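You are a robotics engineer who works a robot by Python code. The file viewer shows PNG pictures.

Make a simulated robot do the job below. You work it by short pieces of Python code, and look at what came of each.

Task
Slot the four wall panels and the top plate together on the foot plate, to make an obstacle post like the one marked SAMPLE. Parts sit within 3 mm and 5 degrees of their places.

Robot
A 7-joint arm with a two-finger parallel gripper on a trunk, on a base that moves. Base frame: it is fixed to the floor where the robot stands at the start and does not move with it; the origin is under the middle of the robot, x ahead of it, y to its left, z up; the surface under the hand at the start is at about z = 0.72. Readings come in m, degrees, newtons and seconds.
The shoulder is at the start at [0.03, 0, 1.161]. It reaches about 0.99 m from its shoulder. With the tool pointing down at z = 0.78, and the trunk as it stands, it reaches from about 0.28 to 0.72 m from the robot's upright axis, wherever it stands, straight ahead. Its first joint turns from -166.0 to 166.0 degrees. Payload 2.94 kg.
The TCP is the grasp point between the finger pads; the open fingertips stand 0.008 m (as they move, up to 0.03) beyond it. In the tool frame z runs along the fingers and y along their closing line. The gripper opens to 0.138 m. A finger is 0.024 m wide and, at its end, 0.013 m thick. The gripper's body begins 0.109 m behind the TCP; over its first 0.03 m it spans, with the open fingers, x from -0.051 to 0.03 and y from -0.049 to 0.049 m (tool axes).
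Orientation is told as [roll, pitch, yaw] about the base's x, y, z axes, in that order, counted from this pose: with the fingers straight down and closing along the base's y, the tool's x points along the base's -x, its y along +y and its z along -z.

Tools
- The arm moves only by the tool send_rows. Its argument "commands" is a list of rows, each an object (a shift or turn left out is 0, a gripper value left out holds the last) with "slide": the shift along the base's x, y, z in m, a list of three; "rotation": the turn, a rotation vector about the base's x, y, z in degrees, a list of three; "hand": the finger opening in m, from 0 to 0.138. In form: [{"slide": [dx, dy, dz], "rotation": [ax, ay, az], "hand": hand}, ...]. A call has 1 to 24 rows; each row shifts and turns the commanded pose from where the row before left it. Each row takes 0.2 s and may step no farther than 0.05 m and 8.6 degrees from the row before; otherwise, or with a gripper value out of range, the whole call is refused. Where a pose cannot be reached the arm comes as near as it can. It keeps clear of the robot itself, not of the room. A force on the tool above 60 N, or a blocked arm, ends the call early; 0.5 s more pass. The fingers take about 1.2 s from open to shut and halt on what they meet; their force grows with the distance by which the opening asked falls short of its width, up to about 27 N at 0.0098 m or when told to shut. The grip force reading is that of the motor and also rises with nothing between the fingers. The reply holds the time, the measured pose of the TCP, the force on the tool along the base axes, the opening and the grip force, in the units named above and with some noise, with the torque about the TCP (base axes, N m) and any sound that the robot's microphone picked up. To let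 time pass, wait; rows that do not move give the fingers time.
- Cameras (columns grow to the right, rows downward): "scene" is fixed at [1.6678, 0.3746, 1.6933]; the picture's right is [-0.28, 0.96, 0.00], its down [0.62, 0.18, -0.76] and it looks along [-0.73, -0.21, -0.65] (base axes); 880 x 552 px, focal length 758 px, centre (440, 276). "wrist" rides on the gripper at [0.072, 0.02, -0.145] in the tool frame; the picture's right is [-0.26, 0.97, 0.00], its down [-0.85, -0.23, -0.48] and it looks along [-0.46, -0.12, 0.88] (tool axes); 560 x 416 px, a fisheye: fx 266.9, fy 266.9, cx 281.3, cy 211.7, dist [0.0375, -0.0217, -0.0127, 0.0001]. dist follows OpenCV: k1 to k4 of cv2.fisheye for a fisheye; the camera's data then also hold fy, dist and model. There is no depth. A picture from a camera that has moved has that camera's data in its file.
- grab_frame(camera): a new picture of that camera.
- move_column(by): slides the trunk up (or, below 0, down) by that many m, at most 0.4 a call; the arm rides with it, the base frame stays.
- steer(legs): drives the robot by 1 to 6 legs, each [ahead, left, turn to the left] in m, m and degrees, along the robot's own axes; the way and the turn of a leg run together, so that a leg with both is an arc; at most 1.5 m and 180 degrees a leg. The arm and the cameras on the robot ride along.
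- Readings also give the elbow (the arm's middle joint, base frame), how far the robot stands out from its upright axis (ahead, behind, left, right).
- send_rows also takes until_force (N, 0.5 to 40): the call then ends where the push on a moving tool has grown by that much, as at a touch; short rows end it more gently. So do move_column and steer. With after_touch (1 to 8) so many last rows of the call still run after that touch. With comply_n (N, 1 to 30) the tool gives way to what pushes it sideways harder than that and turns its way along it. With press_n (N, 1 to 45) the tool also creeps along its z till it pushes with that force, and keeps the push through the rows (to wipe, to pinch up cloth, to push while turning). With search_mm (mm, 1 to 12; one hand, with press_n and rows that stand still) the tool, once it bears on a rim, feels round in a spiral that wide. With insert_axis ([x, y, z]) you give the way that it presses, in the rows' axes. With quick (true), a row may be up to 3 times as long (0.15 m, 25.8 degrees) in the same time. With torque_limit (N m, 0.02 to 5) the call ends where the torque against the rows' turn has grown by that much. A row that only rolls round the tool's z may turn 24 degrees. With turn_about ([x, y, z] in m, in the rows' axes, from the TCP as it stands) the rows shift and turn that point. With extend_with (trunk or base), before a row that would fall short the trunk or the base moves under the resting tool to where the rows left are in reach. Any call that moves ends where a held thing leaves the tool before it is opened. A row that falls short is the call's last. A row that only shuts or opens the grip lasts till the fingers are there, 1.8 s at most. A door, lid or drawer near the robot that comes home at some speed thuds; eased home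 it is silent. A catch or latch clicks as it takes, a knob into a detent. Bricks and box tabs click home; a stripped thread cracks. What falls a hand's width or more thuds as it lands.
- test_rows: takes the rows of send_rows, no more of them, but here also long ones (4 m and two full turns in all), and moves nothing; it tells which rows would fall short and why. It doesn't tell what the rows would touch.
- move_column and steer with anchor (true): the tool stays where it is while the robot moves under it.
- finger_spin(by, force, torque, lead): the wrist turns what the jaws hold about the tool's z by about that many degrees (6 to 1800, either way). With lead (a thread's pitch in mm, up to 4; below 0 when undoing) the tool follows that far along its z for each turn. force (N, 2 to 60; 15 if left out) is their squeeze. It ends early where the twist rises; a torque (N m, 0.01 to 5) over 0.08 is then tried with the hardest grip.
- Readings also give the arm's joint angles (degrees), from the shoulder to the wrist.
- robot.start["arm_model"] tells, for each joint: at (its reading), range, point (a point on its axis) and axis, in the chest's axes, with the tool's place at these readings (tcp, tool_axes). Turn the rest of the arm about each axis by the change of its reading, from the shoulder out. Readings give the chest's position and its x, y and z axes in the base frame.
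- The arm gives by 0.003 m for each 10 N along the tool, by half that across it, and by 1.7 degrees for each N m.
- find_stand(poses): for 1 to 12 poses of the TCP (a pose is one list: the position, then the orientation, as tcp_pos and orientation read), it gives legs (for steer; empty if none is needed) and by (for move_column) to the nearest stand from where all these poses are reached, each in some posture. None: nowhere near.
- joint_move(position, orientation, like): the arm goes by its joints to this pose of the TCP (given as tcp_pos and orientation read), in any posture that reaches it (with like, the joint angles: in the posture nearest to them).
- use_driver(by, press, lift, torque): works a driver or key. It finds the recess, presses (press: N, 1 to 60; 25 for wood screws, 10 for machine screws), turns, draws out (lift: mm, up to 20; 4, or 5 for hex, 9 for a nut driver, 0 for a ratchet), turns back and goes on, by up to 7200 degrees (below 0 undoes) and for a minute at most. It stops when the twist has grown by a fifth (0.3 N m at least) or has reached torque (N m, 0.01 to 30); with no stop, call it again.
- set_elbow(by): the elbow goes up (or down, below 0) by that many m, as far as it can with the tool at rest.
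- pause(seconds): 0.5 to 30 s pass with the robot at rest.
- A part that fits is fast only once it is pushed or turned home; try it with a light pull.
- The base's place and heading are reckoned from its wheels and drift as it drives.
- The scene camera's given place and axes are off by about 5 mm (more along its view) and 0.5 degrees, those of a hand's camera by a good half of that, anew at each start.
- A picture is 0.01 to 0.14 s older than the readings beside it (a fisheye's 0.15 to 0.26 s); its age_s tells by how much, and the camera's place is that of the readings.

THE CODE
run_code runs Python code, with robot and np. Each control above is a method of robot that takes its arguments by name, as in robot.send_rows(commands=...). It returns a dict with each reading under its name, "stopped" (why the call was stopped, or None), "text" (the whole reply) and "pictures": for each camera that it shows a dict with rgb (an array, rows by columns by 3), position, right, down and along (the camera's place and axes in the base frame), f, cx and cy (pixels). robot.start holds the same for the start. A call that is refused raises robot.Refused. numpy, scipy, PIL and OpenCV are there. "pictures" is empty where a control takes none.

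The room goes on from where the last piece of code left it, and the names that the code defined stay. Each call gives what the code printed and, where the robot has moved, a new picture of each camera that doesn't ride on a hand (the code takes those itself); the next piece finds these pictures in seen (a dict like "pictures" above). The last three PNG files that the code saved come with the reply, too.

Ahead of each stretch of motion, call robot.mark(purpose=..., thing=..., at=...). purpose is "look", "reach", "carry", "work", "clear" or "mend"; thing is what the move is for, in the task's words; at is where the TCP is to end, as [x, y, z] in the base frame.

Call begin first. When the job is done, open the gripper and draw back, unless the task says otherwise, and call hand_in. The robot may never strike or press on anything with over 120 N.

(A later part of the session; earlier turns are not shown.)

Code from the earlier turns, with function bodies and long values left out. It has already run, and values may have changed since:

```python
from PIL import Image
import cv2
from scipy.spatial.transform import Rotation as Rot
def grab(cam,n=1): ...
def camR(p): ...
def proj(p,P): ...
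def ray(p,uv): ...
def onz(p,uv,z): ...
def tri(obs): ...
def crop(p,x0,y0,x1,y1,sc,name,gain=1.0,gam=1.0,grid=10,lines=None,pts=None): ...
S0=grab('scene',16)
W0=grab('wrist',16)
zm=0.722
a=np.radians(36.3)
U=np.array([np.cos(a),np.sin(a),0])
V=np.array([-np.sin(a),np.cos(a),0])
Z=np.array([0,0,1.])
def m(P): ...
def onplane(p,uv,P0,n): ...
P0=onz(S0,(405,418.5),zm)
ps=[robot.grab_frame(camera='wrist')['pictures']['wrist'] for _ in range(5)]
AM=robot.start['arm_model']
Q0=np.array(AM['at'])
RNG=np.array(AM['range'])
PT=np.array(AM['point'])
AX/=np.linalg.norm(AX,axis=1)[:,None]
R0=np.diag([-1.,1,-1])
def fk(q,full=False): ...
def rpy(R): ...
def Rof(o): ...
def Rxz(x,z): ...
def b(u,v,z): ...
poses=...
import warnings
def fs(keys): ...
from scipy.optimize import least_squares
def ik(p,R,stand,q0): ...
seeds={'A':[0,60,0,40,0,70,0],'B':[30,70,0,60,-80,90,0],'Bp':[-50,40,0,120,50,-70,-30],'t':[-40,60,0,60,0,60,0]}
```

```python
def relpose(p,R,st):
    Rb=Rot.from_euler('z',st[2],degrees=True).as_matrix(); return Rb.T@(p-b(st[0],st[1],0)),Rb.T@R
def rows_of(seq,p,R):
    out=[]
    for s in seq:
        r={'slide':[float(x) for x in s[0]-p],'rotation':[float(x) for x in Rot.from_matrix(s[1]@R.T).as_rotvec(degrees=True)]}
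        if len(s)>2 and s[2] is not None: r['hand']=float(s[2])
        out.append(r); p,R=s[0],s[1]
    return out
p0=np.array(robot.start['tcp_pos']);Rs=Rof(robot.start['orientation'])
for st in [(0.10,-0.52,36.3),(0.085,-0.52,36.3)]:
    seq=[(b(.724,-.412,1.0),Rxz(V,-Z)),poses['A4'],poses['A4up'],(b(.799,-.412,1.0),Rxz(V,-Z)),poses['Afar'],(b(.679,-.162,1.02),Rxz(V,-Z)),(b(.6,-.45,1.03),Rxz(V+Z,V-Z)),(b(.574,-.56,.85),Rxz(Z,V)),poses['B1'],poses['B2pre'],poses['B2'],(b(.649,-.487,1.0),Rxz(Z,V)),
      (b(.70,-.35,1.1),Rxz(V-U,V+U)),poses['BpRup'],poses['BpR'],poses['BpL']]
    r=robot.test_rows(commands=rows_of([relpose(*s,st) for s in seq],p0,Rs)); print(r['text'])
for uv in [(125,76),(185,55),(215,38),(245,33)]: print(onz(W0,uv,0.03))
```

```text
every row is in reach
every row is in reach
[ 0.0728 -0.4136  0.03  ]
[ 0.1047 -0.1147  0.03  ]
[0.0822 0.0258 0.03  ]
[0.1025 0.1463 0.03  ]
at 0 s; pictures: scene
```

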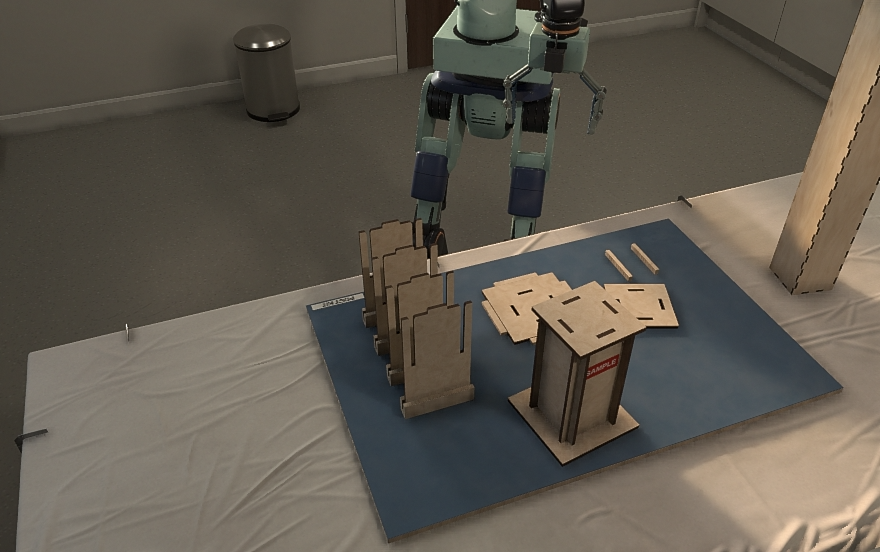

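```python
th=np.radians(36.1); d=b(0.095,-0.52,0); leg=Rot.from_euler('z',-th/2-np.radians(0.1)).apply(d)/(np.sin(th/2)/(th/2))
end=d+Rot.from_euler('z',th).apply(p0)
robot.mark(purpose='reach',thing='wall panel',at=[float(x) for x in end])
r=robot.steer(legs=[[float(leg[0]),float(leg[1]),36.1]]); print(leg,d,r['text'])
W1=grab('wrist',12); S1=grab('scene',12); r1=r
crop(W1,0,0,560,416,2,'w.png',grid=50)
```

```text
[ 0.2565 -0.4723  0.    ] [ 0.3844 -0.3628  0.    ] time: 4.5
tcp_pos: [0.5845, 0.0355, 1.0092]
orientation: [0.0, 0.0, 35.5]
force: [0.2, 0.1, 0.1]
moment: [0.01, 0.01, 0.02]
gripper_width: 0.138
grasp_force: 0.0
joint angles: [-31.6, 18.2, -1.8, 114.4, 0.8, 47.4, 29.4]
elbow: [0.4649, -0.2172, 1.4934]
trunk travel left (down, up): [-0.382, 0.072]
robot x, y, heading: [0.3853, -0.3679, 35.6]
stands out: [0.451, 0.283, 0.306, 0.283]
chest position: [0.3845, -0.3686, 1.1615]
chest axes: [[0.814, 0.5808, -0.0001], [-0.5808, 0.814, 0.0005], [0.0004, -0.0004, 1.0]]
at 5 s; pictures: scene, w.png
```

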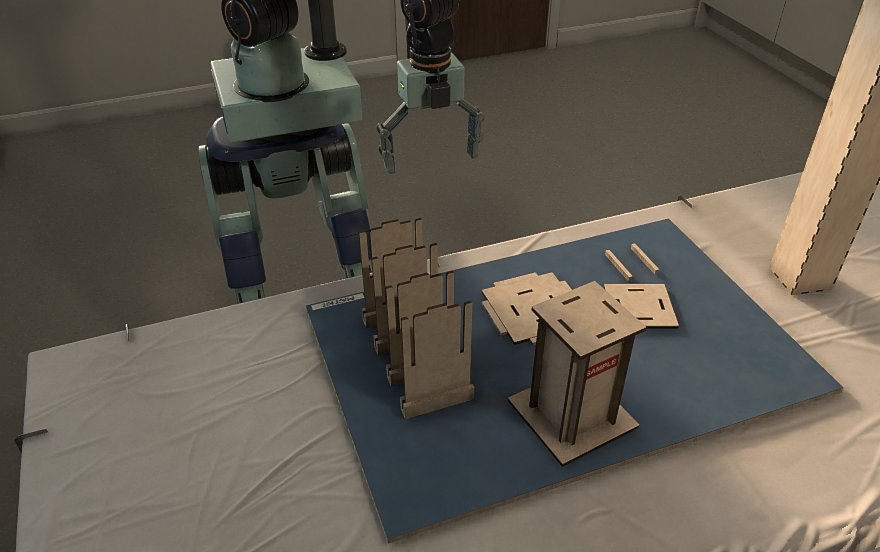

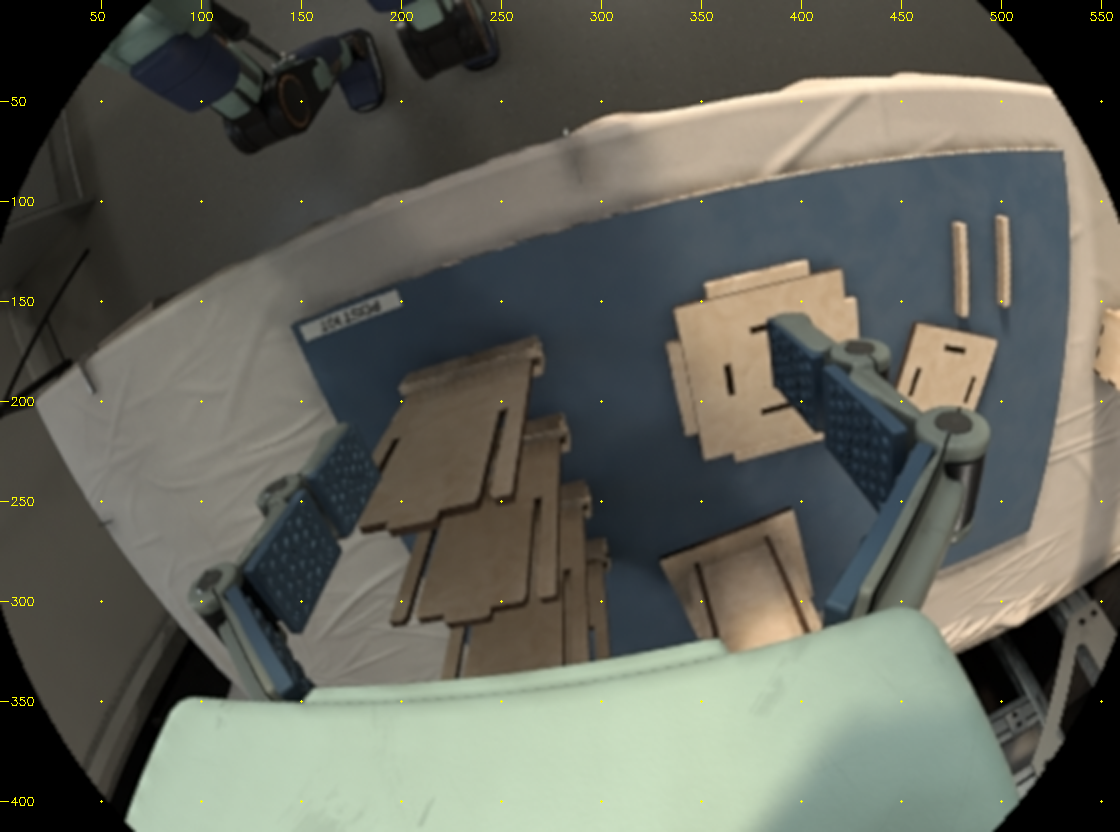

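```python
for k,uv in {'f1':(336.5,154),'f2':(420.5,134),'f4':(351.5,229.5),'t0':(457,161),'t1':(497.5,169),'sf1':(330,279)}.items(): print(k,m(onz(W1,uv,.728)))
def panel_outline(w=.055,h=.2,tw=.015,tl=.006,sp=.04,sw=.0035,sd=.1):
    return np.array([(-w,0),(-tw,0),(-tw,-tl),(tw,-tl),(tw,0),(w,0),(w,h),(sp+sw,h),(sp+sw,h-sd),(sp-sw,h-sd),(sp-sw,h),(tw,h),(tw,h+tl),(-tw,h+tl),(-tw,h),(-sp+sw,h),(-sp+sw,h-sd),(-sp-sw,h-sd),(-sp-sw,h),(-w,h),(-w,0)])
L=[[b(u-.003,-.412+s,.734+t) for s,t in panel_outline()] for u in (.571,.646)]
crop(W1,170,120,440,345,5,'w.png',gain=1.3,lines=L)
```

```text
f1 [ 0.5623 -0.2424  0.728 ]
f2 [ 0.5614 -0.0866  0.728 ]
f4 [ 0.7168 -0.2417  0.728 ]
t0 [ 0.6289 -0.0095  0.728 ]
t1 [0.6694 0.1044 0.728 ]
sf1 [ 0.8312 -0.3051  0.728 ]
at 5 s; pictures: w.png
```

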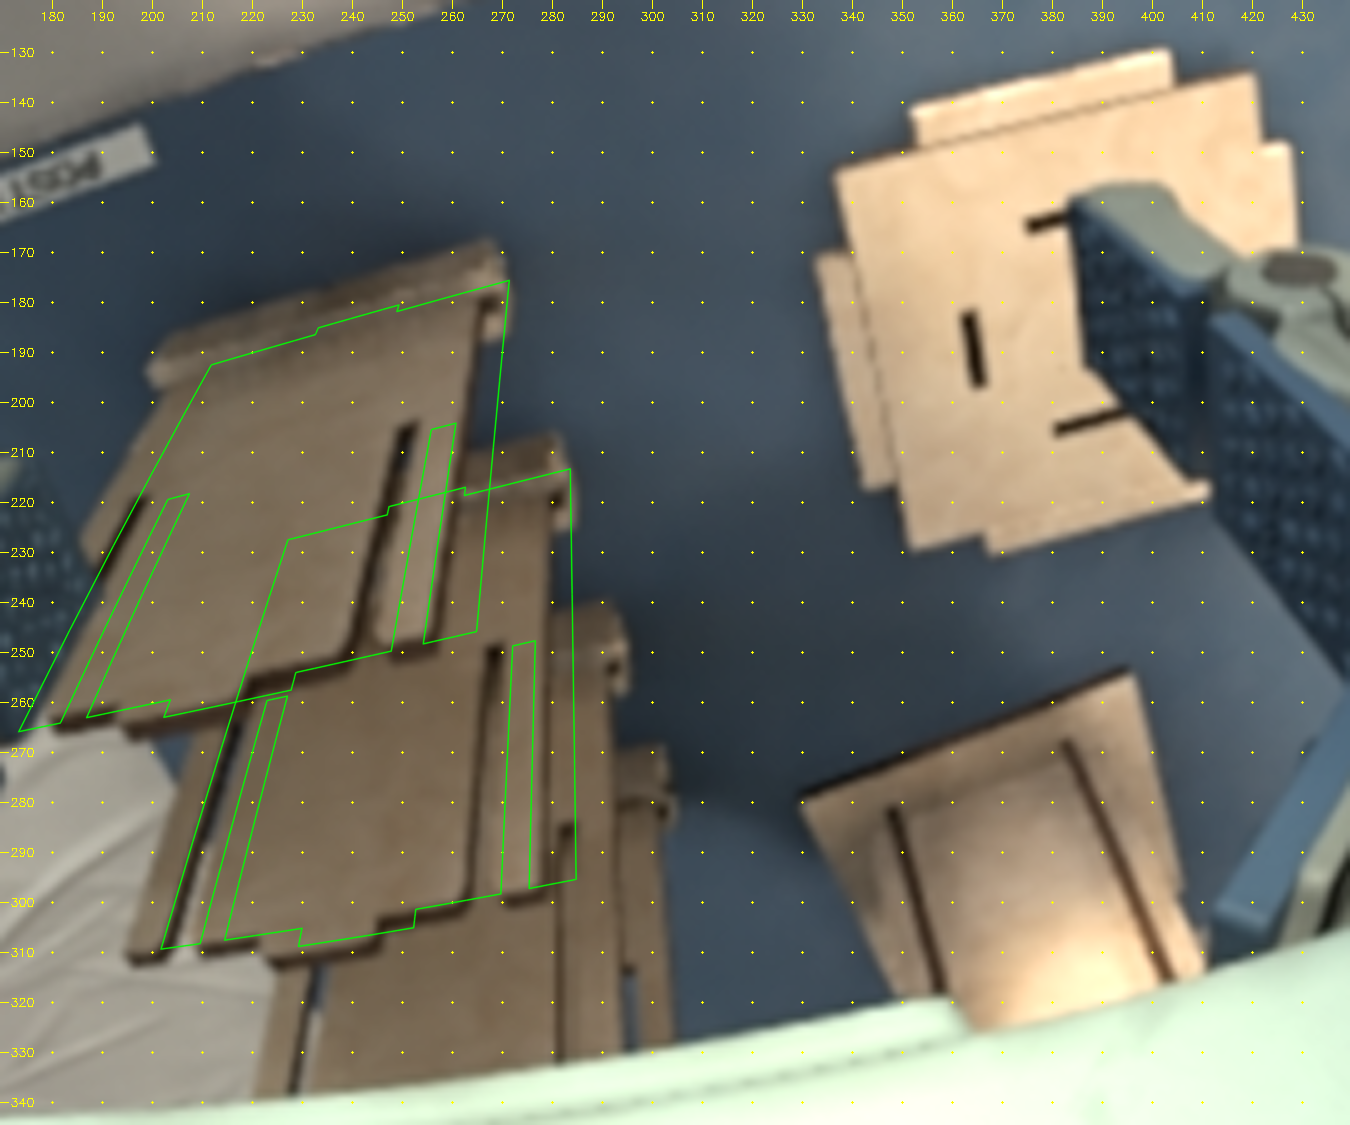

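```python
for Wk,rk in ((W0,robot.start),(W1,r1)):
    R=Rof(rk['orientation']); print(R.T@(Wk['position']-np.array(rk['tcp_pos'])),(camR(Wk)@R).ravel())
    ch=np.array(rk['chest axes']).T; pp,RR=fk(np.array(rk['joint angles'])); print(ch@pp+rk['chest position'],rk['tcp_pos'],rpy(ch@RR),rk['orientation'])
g=robot.grab_frame(camera='wrist'); print(g['text'],g['taken']); print(repr(g['pictures']['wrist']['position'].tolist()))
```

```text
[ 0.0729  0.02   -0.1443] [-0.2605  0.9655 -0.0033 -0.8484 -0.2305 -0.4765 -0.4608 -0.1213  0.8792]
[0.3978 0.214  1.0092] [0.3983, 0.2124, 1.0083] [0.026  0.0036 0.0554] [-0.1, 0.1, 0.0]
[ 0.0721  0.0193 -0.145 ] [-0.263   0.9648  0.0002 -0.8485 -0.2312 -0.4759 -0.4591 -0.1253  0.8795]
[0.5848 0.0365 1.0092] [0.5845, 0.0355, 1.0092] [ 0.0563  0.0092 35.4637] [0.0, 0.0, 35.5]
taken 
[0.5146, 0.0094, 1.1542]
at 5 s; pictures: none, as the robot has not moved
```

```python
from scipy.spatial.transform import Slerp
from scipy.interpolate import CubicSpline, PchipInterpolator
ST={'p':np.array(r1['tcp_pos']),'R':Rof(r1['orientation']),'h':0.138}
LOG=[]
def show(r):
    p=np.array(r['tcp_pos']);R=Rof(r['orientation'])
    print('t',r['time'],'tcp(m)',m(p),'err mm',(m(p-ST['p'])*1e3).round(1),'rot err',m(Rot.from_matrix(R@ST['R'].T).as_rotvec(degrees=True)).round(2),'F',m(np.array(r['force'])).round(1),'M',m(np.array(r['moment'])).round(2),'w',r['gripper_width'],r['grasp_force'],'stop',r['stopped'])
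    print('   q',r['joint angles'],'chest',r['chest position'],[l for l in r['text'].split('\n') if l.split(':')[0] not in ('time','tcp_pos','orientation','force','moment','gripper_width','grasp_force','joint angles','elbow','trunk travel left (down, up)','robot x, y, heading','stands out','chest position','chest axes')])
def send(seq,**kw):
    n=int(np.ceil(len(seq)/24)); k=int(np.ceil(len(seq)/n))
    for i in range(0,len(seq),k):
        part=seq[i:i+k]
        r=robot.send_rows(commands=rows_of(part,ST['p'],ST['R']),**kw); LOG.append(r)
        ST['p'],ST['R']=part[-1][0].copy(),part[-1][1].copy()
        for s in part:
            if len(s)>2 and s[2] is not None: ST['h']=s[2]
        show(r)
        if r['stopped']:
            ST['p'],ST['R']=np.array(r['tcp_pos']),Rof(r['orientation']); break
    return r
def curve(way,vmax=0.04,wmax=7.5,start=None,nmin=1):
    way=[start or (ST['p'],ST['R'],ST['h'])]+list(way)
    P=np.array([w[0] for w in way]); Rs=Rot.from_matrix([w[1] for w in way]); H=[]
    for w in way: H.append(w[2] if len(w)>2 and w[2] is not None else H[-1])
    seg=[max(np.linalg.norm(P[i+1]-P[i])/vmax,np.degrees((Rs[i+1]*Rs[i].inv()).magnitude())/wmax,1e-3) for i in range(len(P)-1)]
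    s=np.r_[0,np.cumsum(seg)]; Mm=np.array([U,V,Z]); fp=PchipInterpolator(s,P@Mm.T); fr=Slerp(s,Rs)
    ss=np.linspace(0,s[-1],600); pp=fp(ss); rr=fr(ss)
    c=np.r_[0,np.cumsum(np.maximum(np.maximum(np.linalg.norm(np.diff(pp,axis=0),axis=1)/vmax,np.degrees((rr[1:]*rr[:-1].inv()).magnitude())/wmax),1e-9))]
    n=max(int(np.ceil(c[-1]+(1 if c[-1]>2 else 0))),nmin); wv=np.ones(n)
    if n>3: wv[0]=wv[-1]=0.5
    t=np.clip(np.interp(np.cumsum(wv)/wv.sum()*c[-1],c,ss),0,s[-1])
    chg=max(H)-min(H)>1e-6
    return [(fp(x)@Mm,fr(x).as_matrix(),float(np.interp(x,s,H)) if chg else None) for x in t]
def mark(pu,th,p): robot.mark(purpose=pu,thing=th,at=[float(x) for x in p])
def RzM(d): return Rot.from_euler('z',d,degrees=True).as_matrix()
RA=Rxz(V,-Z)
PICS={'W1':W1}
def snap(name,n=10):
    PICS[name]=grab('wrist',n); PICS[name]['rd']=LOG[-1]; PICS[name]['cmd']=(ST['p'].copy(),ST['R'].copy()); return PICS[name]
mark('reach','wall panel',b(.724,-.419,.935))
r=send(curve([(b(.64,-.37,1.01),RzM(45)@RA,0.08)]))
print(r['pictures'].keys(),[ (k,v['position']) for k,v in r['pictures'].items()])
W2=snap('W2'); print(W2['position'])
crop(W2,0,0,560,416,2,'w.png',grid=50)
```

```text
t 6.5 tcp(m) [ 0.6401 -0.3691  1.0091] err mm [ 0.1  0.9 -0.9] rot err [-0.07  0.07  0.1 ] F [-0.1 -0.8  0.6] M [ 0.   -0.01 -0.01] w 0.0802 0.1 stop None
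   q [-26.1, 34.3, -12.2, 89.0, 8.1, 57.6, 55.7] chest [0.3832, -0.3689, 1.162] ["joints allow a turn about the tool's z of: [150.0, -270.0]"]
dict_keys([]) []
[0.6654 0.1118 1.1545]
at 6 s; pictures: scene, w.png
```

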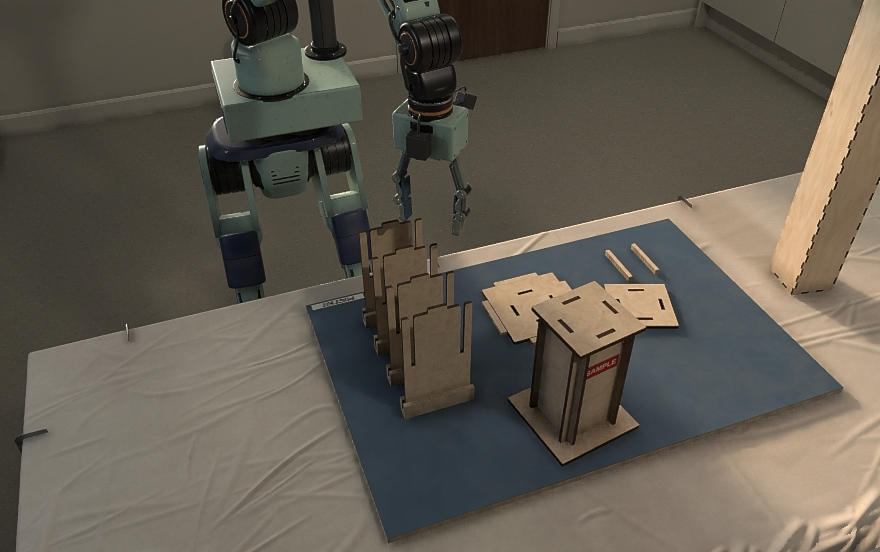

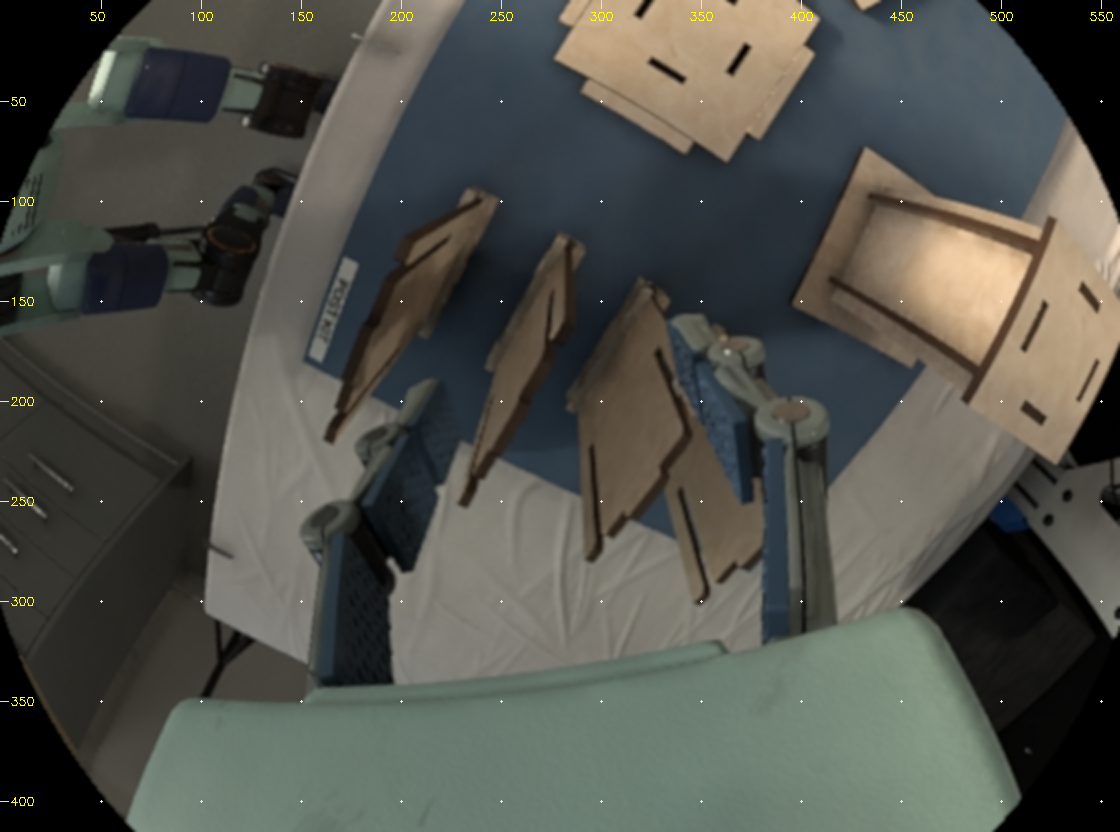

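```python
r=send(curve([(b(.7235,-.419,.99),RA,0.036)]))
W3=snap('W3'); print(W3['position'])
crop(W3,0,0,560,416,2,'w.png',grid=50)
crop(W3,160,50,400,290,5,'c.png',gain=1.5)
```

```text
t 8.6 tcp(m) [ 0.7236 -0.4183  0.9891] err mm [ 0.1  0.7 -0.9] rot err [0.1 0.2 0. ] F [0.1 0.2 0.2] M [-0.02  0.    0.02] w 0.0358 0.1 stop None
   q [-22.7, 47.9, -21.2, 70.0, 17.4, 65.3, 89.7] chest [0.3832, -0.3688, 1.162] ["joints allow a turn about the tool's z of: [100.0, -300.0]"]
[0.8046 0.161  1.1347]
at 9 s; pictures: scene, w.png, c.png
```

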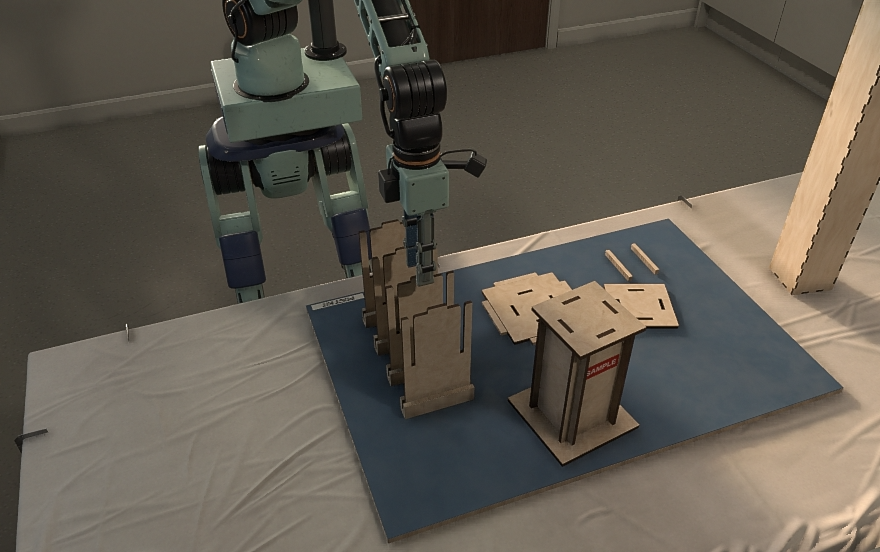

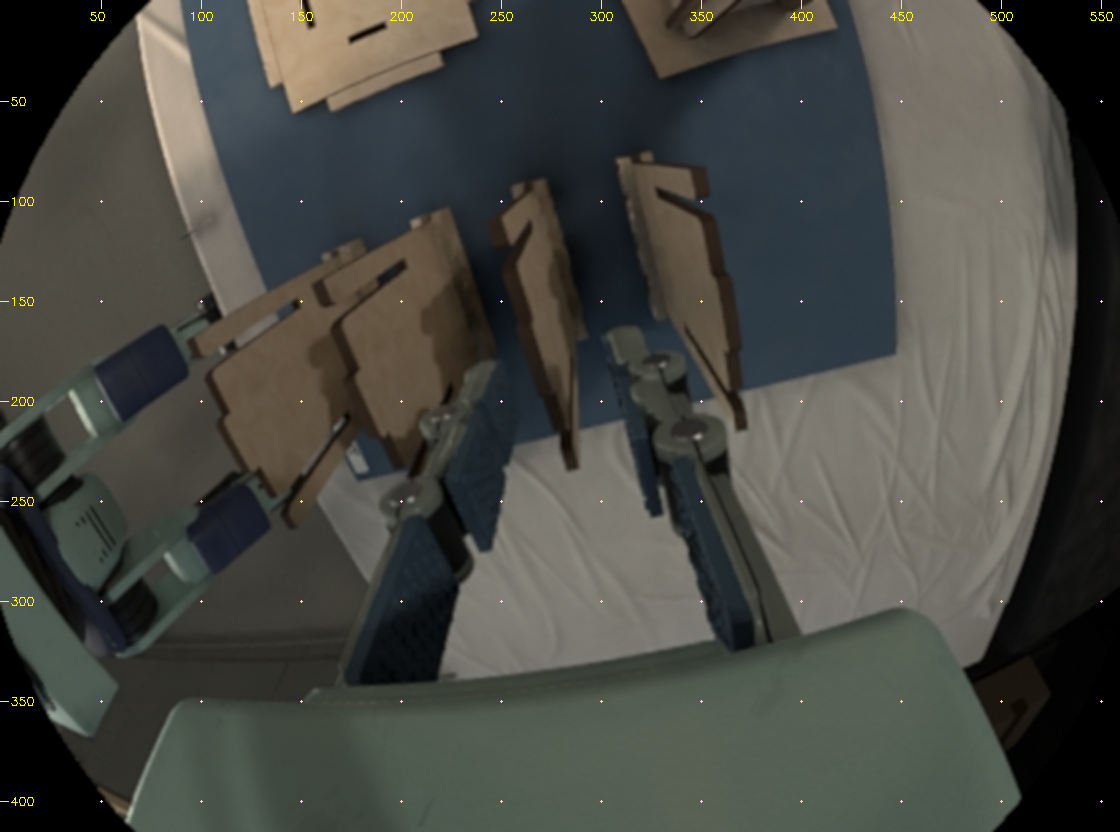

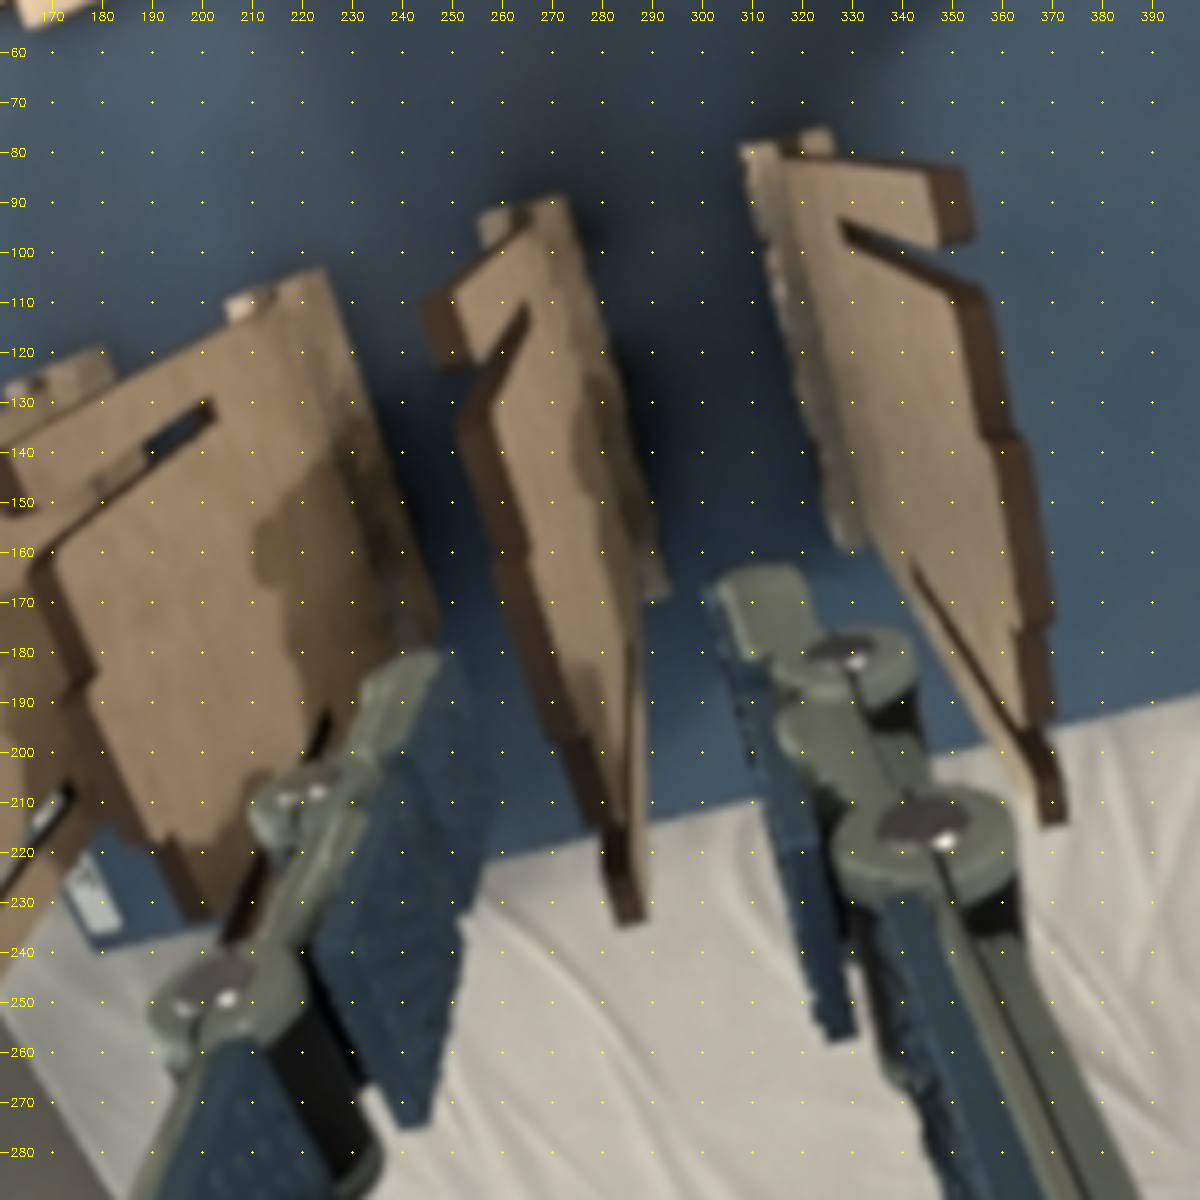

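```python
for k in ('W2','W3'):
    Wk=PICS[k]
    for p,R in (Wk['cmd'],(np.array(Wk['rd']['tcp_pos']),Rof(Wk['rd']['orientation']))):
        print(k,R.T@(Wk['position']-p),(camR(Wk)@R).ravel())
from scipy.ndimage import map_coordinates, gaussian_filter1d
import time
Mm=np.array([U,V,Z])
PAR={};PRI={}
def par(n,v,s):
    PAR[n]=np.array(v,float); PRI[n]=(np.array(v,float),np.broadcast_to(np.array(s,float),np.shape(v)).copy())
RV=lambda r:cv2.Rodrigues(np.radians(np.array(r,float)))[0]
# mm, mat frame.  dim: half w, h, half tab, tab len, slot pos, half slot, thick, half foot, half top, hole half len, hole half w
par('dim',[55,200,15,6,40,3.3,6,75,59,15.3,3.3],[3,6,1,1,2,.5,.5,3,3,1,.5])
def shape(kind,P):
    w,h,tw,tl,sp,sw,t,hf,ht,hl,hw=P['dim']
    if kind=='panel':
        o=panel_outline(w,h,tw,tl,sp,sw,h/2)[:-1]-[0,h/2]; return [o],t
    a=hf if kind=='foot' else ht
    rect=lambda cx,cy,ax,ay:np.array([(cx-ax,cy-ay),(cx+ax,cy-ay),(cx+ax,cy+ay),(cx-ax,cy+ay)])
    if kind=='rack': return [rect(0,0,60,15)],22
    if kind=='cleat': return [rect(0,0,hf+12,50)],t+1
    return [rect(0,0,a,a)]+[rect(*x)[::-1] for x in ((sp,0,hw,hl),(-sp,0,hw,hl),(0,sp,hl,hw),(0,-sp,hl,hw))],t
RPu=np.array([[0,0,1],[1,0,0],[0,1,0.]])  # local x->v, y->z, normal->u
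def free(n,Rn=np.eye(3)): return lambda P,pic=None:(RV(P[n][3:])@Rn,P[n][:3])
OBJ={}
for i,u in enumerate((573,648,723,798)):
    n='P%d'%(i+1); par(n,[u,-419,834,0,0,0],[10,10,10,.1,1.5,1.5]); OBJ[n]=('panel',free(n,RPu),[n])
    OBJ['R%d'%(i+1)]=('rack',(lambda n:lambda P,pic=None:(RPu,np.r_[P[n][:2],P[n][2]-96]))(n),[])
par('F',[639,-164,728,0,0,0],[10,10,10,.05,.05,2]); OBJ['F']=('foot',free('F'),['F'])
OBJ['C1']=('cleat',free('F'),[]);OBJ['C2']=('cleat',free('F',RzM(90)),[])
par('T',[703,27,728,0,0,-19.8],[10,10,10,.05,.05,3]); OBJ['T']=('top',lambda P,pic=None:(RV(P['T'][3:]),np.r_[P['T'][:2],P['F'][2]]),['T','F'])
par('SM',[890,-214,9.6],[10,10,3])
def samp(off,Rn):
    def f(P,pic=None):
        R=RV([0,0,P['SM'][2]]); return R@Rn,np.r_[P['SM'][:2],P['F'][2]]+R@np.array(off(P['dim']))
    return f
OBJ['SF']=('foot',samp(lambda d:(0,0,0),np.eye(3)),['SM','F']); OBJ['ST']=('top',samp(lambda d:(0,0,d[1]+d[6]),np.eye(3)),['SM','F'])
for i,(sx,sy) in enumerate(((1,0),(-1,0),(0,1),(0,-1))):
    OBJ['S%d'%i]=('panel',samp((lambda sx,sy:lambda d:(sx*d[4],sy*d[4],(d[1]+d[6])/2))(sx,sy),RPu if sx else RzM(90)@RPu@RzM(180)),['SM','F'])
par('he',np.zeros(6),[3,3,3,.3,.3,.3]); par('sc',np.zeros(6),[8,8,12,.7,.7,.7]); par('bias',[0,0],[.3,.3])
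VIEW={}
def cam(P,v):
    p=v['pic']; R=v['R0']; t=v['t0']   # R: camera->mat
    if v['kind']=='scene':
        return R@RV(P['sc'][3:]),t+R@P['sc'][:3]
    n=P['n'+v['name']]; Rn=RV(n[3:]); tcp=t+R@TCPc
    t=tcp+Rn@(t-tcp)+n[:3]; R=Rn@R
    if v.get('odo'):
        o=P[v['odo']]; Ro=RV([0,0,o[2]]); c=np.array([640,-160,0.]); t=Ro@(t-c)+c+[o[0],o[1],0]; R=Ro@R
    return R@RV(P['he'][3:]),t+R@P['he'][:3]
Rtc=camR(W3)@Rof(W3['rd']['orientation']); Rtc=Rtc.T  # camera->tool (given)
ttc=np.array([72.2,19.8,-145.]); TCPc=-Rtc.T@ttc
def prj(v,R,t,X):
    p=v['pic']; c=(X-t)@R
    if v['kind']=='scene': return np.c_[p['cx']-.5+p['f']*c[:,0]/c[:,2],p['cy']-.5+p['f']*c[:,1]/c[:,2]]
    r=np.hypot(c[:,0],c[:,1]); th=np.arctan2(r,c[:,2]); k=p['dist']; t2=th*th
    sc=th*(1+t2*(k[0]+t2*(k[1]+t2*(k[2]+t2*k[3]))))/np.maximum(r,1e-9)*p['f']
    return np.c_[p['cx']-.5+c[:,0]*sc,p['cy']-.5+c[:,1]*sc]
BODY=[(55,416),(82,345),(150,340),(250,332),(360,314),(365,320),(450,298),(475,305),(515,400),(515,416)]
FING={138:[[(175,205),(195,240),(175,280),(157,320),(160,350),(125,350),(88,298),(125,238)],[(378,152),(405,150),(448,170),(462,198),(500,205),(492,270),(460,310),(405,315),(425,255),(380,198)]],
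80:[[(222,184),(236,222),(215,285),(200,300),(200,345),(148,345),(145,258),(172,215),(205,186)],[(330,153),(355,152),(385,170),(420,205),(422,320),(376,320),(375,255),(335,200)]],
36:[[(252,174),(263,215),(250,278),(238,290),(220,345),(163,345),(185,245),(207,205),(230,180)],[(297,160),(323,157),(346,176),(367,215),(368,245),(405,320),(360,330),(315,258)]]}
def addview(name,pic,objs,masks=(),odo=None):
    kind='wrist' if pic.get('model') else 'scene'
    mk=np.zeros(pic['rgb'].shape[:2],np.uint8)
    if kind=='wrist':
        mk[:]=1; cv2.circle(mk,(281,211),285,0,-1); masks=list(masks)+[BODY]; par('n'+name,np.zeros(6),[.4,.4,.4,.06,.06,.06])
    for q in masks: cv2.fillPoly(mk,[np.array(q,np.int32)],1)
    mk[:4]=1;mk[-4:]=1;mk[:,:4]=1;mk[:,-4:]=1
    VIEW[name]=dict(name=name,pic=pic,kind=kind,R0=Mm@camR(pic).T,t0=Mm@pic['position']*1e3,objs=list(objs),mask=mk,odo=odo)
def inpoly(polys,x,y):
    ins=np.zeros(len(x),bool)
    for q in polys:
        for a,c in zip(q,np.roll(q,-1,0)):
            if a[1]!=c[1]: ins^=((a[1]>y)!=(c[1]>y))&(x<a[0]+(y-a[1])*(c[0]-a[0])/(c[1]-a[1]))
    return ins
def cast(P,v,C,D):
    best=np.full(len(D),np.inf);lab=np.zeros(len(D),int)
    for j,o in enumerate(v['objs']):
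        kind,f,_=OBJ[o]; R,t=f(P,v); polys,th=shape(kind,P); c=(C-t)@R; d=D@R
        for s in (1,-1):
            l=(s*th/2-c[2])/d[:,2]; ok=(l>0)&(l<best)&inpoly(polys,c[0]+l*d[:,0],c[1]+l*d[:,1]); best[ok]=l[ok]; lab[ok]=2*j+2
        for q in polys:
            for a,e in zip(q,np.roll(q,-1,0)):
                k=0 if abs(a[0]-e[0])<1e-9 else 1
                l=(a[k]-c[k])/d[:,k]; y=c[1-k]+l*d[:,1-k]
                ok=(l>0)&(l<best)&(abs(c[2]+l*d[:,2])<=th/2)&(y>=min(a[1-k],e[1-k]))&(y<=max(a[1-k],e[1-k])); best[ok]=l[ok]; lab[ok]=2*j+3
    return best,lab
def rays(v,R,uv):
    p=v['pic']; x=(uv[:,0]-p['cx']+.5)/p['f']; y=(uv[:,1]-p['cy']+.5)/p['f']
    if v['kind']=='scene': d=np.c_[x,y,np.ones(len(x))]; d/=np.linalg.norm(d,axis=1)[:,None]
    else:
        td=np.hypot(x,y)+1e-12; th=td.copy(); k=p['dist']
        for _ in range(12): t2=th*th; th=td/(1+t2*(k[0]+t2*(k[1]+t2*(k[2]+t2*k[3]))))
        d=np.c_[np.sin(th)*x/td,np.sin(th)*y/td,np.cos(th)]
    return d@R.T
def edgepts(P,v,o,ei,fr,sd):
    kind,f,_=OBJ[o]; R,t=f(P,v); polys,th=shape(kind,P)
    A=np.vstack(polys);B=np.vstack([np.roll(q,-1,0) for q in polys])
    return np.c_[A[ei]+(B[ei]-A[ei])*fr[:,None],sd*th/2]@R.T+t
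def measure(v,rng,P=None,clear=2.2):
    P=P or PAR; Rc,C=cam(P,v); img=v['pic']['rgb']; v['obs']={}
    for j,o in enumerate(v['objs']):
        kind,f,dep=OBJ[o]
        if not dep or o in v.get('skip',()): continue
        polys,th=shape(kind,P); A=np.vstack(polys);B=np.vstack([np.roll(q,-1,0) for q in polys]); ei=[];fr=[];sd=[]
        for i in range(len(A)):
            Ln=np.linalg.norm(B[i]-A[i]); e=prj(v,Rc,C,edgepts(P,v,o,np.array([i,i]),np.array([0,1.]),np.zeros(2))); px=np.linalg.norm(e[1]-e[0])
            if px<3.2: continue
            mg=min(.5,max(2.5/Ln,2/px)); n=min(max(1,int(px*(1-2*mg)/3)),40)
            for s in (1,-1):
                ei+=[i]*n; fr+=list(mg+(1-2*mg)*(np.arange(n)+.5)/n); sd+=[s]*n
        if not ei: continue
        ei,fr,sd=np.array(ei),np.array(fr),np.array(sd,float)
        X=edgepts(P,v,o,ei,fr,sd); uv=prj(v,Rc,C,X); tg=prj(v,Rc,C,edgepts(P,v,o,ei,fr+1e-3,sd))-uv; tg/=np.linalg.norm(tg,axis=1)[:,None]; nr=np.c_[-tg[:,1],tg[:,0]]
        ok=map_coordinates(v['mask'],uv.T[::-1],order=0,cval=1)==0
        if not ok.any(): continue
        ei,fr,sd,X,uv,tg,nr=[a[ok] for a in (ei,fr,sd,X,uv,tg,nr)]
        dist=np.linalg.norm(X-C,axis=1); offs=[-clear,-clear/2,-.08,.08,clear/2,clear]
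        dd,lb=cast(P,v,C,rays(v,Rc,np.vstack([uv+nr*s for s in offs]))); dd=dd.reshape(6,-1);lb=lb.reshape(6,-1)
        ok=(lb[2]!=lb[3])&(np.minimum(dd[2],dd[3])>dist-3)&((lb[2]//2==j+1)|(lb[3]//2==j+1))&(lb[0]==lb[2])&(lb[1]==lb[2])&(lb[4]==lb[3])&(lb[5]==lb[3])
        aux=np.array([False]+[not OBJ[x][2] for x in v['objs']]); ok&=~aux[lb[2]//2]&~aux[lb[3]//2]
        cl=lambda l:np.where(l==0,0,np.where(l%2==0,1,-1)); c0,c1=cl(lb[2]),cl(lb[3]); ok&=c0!=c1
        if not ok.any(): continue
        ei,fr,sd,uv,tg,nr,c0,c1=[a[ok] for a in (ei,fr,sd,uv,tg,nr,c0,c1)]
        ss=np.arange(-rng-2,rng+2.01,.2); G=0
        for a in (-1,0,1):
            q=uv[:,None]+nr[:,None]*ss[None,:,None]+a*tg[:,None]
            G=G+np.stack([map_coordinates(img[...,c],[q[...,1],q[...,0]],order=1) for c in range(3)],-1)/3
        dG=gaussian_filter1d(G,3,axis=1,order=1)*5; lum=dG@[.3,.59,.11]
        pol=np.sign(c1-c0)[:,None]; sc=np.where(((c0+c1)==1)[:,None],abs(lum),lum*pol)
        w=np.where(abs(ss)<=rng+.01,np.exp(-.5*(ss/(1.5*rng))**2),0); k=np.argmax(sc*w,1); I=np.arange(len(k))
        for _ in range(4): k=np.clip(k,2,len(ss)-3); k=k+(sc[I,k+1]>sc[I,k]).astype(int)-(sc[I,k-1]>sc[I,k]).astype(int)
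        a_,b_,c_=sc[I,k-1],sc[I,k],sc[I,k+1]; off=ss[k]+.2*.5*(a_-c_)/(a_-2*b_+c_-1e-9)
        ok=(b_>=a_)&(b_>=c_)&(b_>5)&(abs(off)<rng)
        if ok.any(): v['obs'][o]=dict(ei=ei[ok],fr=fr[ok],sd=sd[ok],uv=(uv+nr*off[:,None])[ok],nr=(nr*np.sign(lum[I,k])[:,None])[ok],w=np.clip(b_[ok]/18,.3,1))
def vres(P,v):
    Rc,C=cam(P,v); out=[np.zeros(0)]; bi=P['bias'][int(v['kind']=='scene')]
    for o,d in v['obs'].items():
        out.append((((prj(v,Rc,C,edgepts(P,v,o,d['ei'],d['fr'],d['sd']))-d['uv'])*d['nr']).sum(1)-bi)*d['w'])
    return np.concatenate(out)
def vdeps(v):
    s={'dim','bias'}|({'sc'} if v['kind']=='scene' else {'he','n'+v['name']})|({v['odo']} if v.get('odo') else set())|set(v.get('deps',()))
    for o in v['obs']: s|=set(OBJ[o][2])
    return s
SIG={}
def solve(views,only=None,it=3,sig=0.45,c=0.35):
    vs=[VIEW[n] for n in views]; names=sorted(set().union(*[vdeps(v) for v in vs]))
    if only: names=[n for n in names if n in only]
    idx={};k=0
    for n in names: idx[n]=np.arange(k,k+len(PAR[n]));k+=len(PAR[n])
    for _ in range(it):
        H=np.zeros((k,k));g=np.zeros(k)
        for n in names: H[idx[n],idx[n]]+=1/PRI[n][1]**2; g[idx[n]]+=(PAR[n]-PRI[n][0])/PRI[n][1]**2
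        for v in vs:
            r0=vres(PAR,v); J=[];I=[]
            for n in vdeps(v)&set(names):
                for i in range(len(PAR[n])):
                    PAR[n][i]+=1e-3; J.append((vres(PAR,v)-r0)/1e-3); PAR[n][i]-=1e-3; I.append(idx[n][i])
            if not I: continue
            J=np.array(J); w=1/(1+(r0/c)**2)/sig**2; H[np.ix_(I,I)]+=(J*w)@J.T; g[I]+=(J*w)@r0
        dx=-np.linalg.solve(H,g)
        for n in names: PAR[n]+=dx[idx[n]]
    sd=np.sqrt(np.diag(np.linalg.inv(H)))
    for n in names: SIG[n]=sd[idx[n]]
    return names
def fit(views,rngs=(4,2.5,1.5),only=None,meas=None,pr=None):
    for rg in rngs:
        for n in (meas if meas is not None else views): measure(VIEW[n],rg)
        names=solve(views,only,it=2,c=max(.3,rg/5))
    print({n:(len(r),round(float(np.median(abs(r))),2)) for n in views for r in [vres(PAR,VIEW[n])]})
    for n in (pr or names): print(n,PAR[n].round(2),'+-',SIG[n].round(2))
def draw(name,x0,y0,x1,y1,sc,fn,gain=1.3,objs=None,gam=1,dots=True):
    v=VIEW[name]; Rc,C=cam(PAR,v)
    im=cv2.resize((255*np.clip(v['pic']['rgb'][y0:y1,x0:x1]*gain/255,0,1)**gam).astype(np.uint8),None,fx=sc,fy=sc,interpolation=cv2.INTER_CUBIC)
    T=lambda uv:(int(round((uv[0]-x0+.5)*sc-.5)),int(round((uv[1]-y0+.5)*sc-.5)))
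    for o in (objs if objs is not None else v['objs']):
        if not OBJ[o][2]: continue
        polys,th=shape(OBJ[o][0],PAR); A=np.vstack(polys);B=np.vstack([np.roll(q,-1,0) for q in polys])
        ns=(np.linalg.norm(B-A,axis=1)*2).astype(int)+2; ei=np.repeat(np.arange(len(A)),ns); fr=np.concatenate([np.linspace(0,1,n) for n in ns])
        for s in (1,-1):
            X=edgepts(PAR,v,o,ei,fr,np.full(len(ei),s)); d=np.linalg.norm(X-C,axis=1); dd,_=cast(PAR,v,C,(X-C)/d[:,None])
            for q in prj(v,Rc,C,X[dd>d-1.5]):
                if abs(q).max()<3000: cv2.circle(im,T(q),0,(0,255,0),-1)
        if dots and o in v.get('obs',{}):
            for q in v['obs'][o]['uv']: cv2.circle(im,T(q),1,(255,0,0),-1)
    Image.fromarray(im).save(fn)
STATIC=['F','C1','C2','T','SF','ST','S0','S1','S2','S3','R1','R2','R3','R4']; ALL=STATIC+['P1','P2','P3','P4']
par('odo0',[0,0,0],[8,8,.8])
addview('S0',S0,ALL); addview('W0',W0,ALL,FING[138],'odo0'); addview('W1',W1,ALL,FING[138]); addview('W2',W2,ALL,FING[80]); addview('W3',W3,ALL,FING[36])
PAR['sc'][:3]=VIEW['S0']['R0'].T@np.array([0,-4,2.])
draw('W3',60,0,460,300,3,'a.png');draw('W2',140,0,560,320,3,'b.png');draw('S0',340,200,700,480,4,'c.png')
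```

```text
W2 [ 0.0733  0.0202 -0.1445] [-0.2591  0.9658 -0.     -0.8483 -0.2276 -0.4782 -0.4618 -0.1239  0.8783]
W2 [ 0.0728  0.0194 -0.1454] [-0.2608  0.9654 -0.0017 -0.8479 -0.2299 -0.4778 -0.4616 -0.1231  0.8785]
W3 [ 0.0724  0.0203 -0.1447] [-0.2606  0.9654  0.0042 -0.85   -0.2273 -0.4752 -0.4579 -0.1275  0.8798]
W3 [ 0.072   0.0197 -0.1455] [-0.2606  0.9654  0.0004 -0.8491 -0.229  -0.4759 -0.4594 -0.1244  0.8795]
at 9 s; pictures: a.png, b.png, c.png
```

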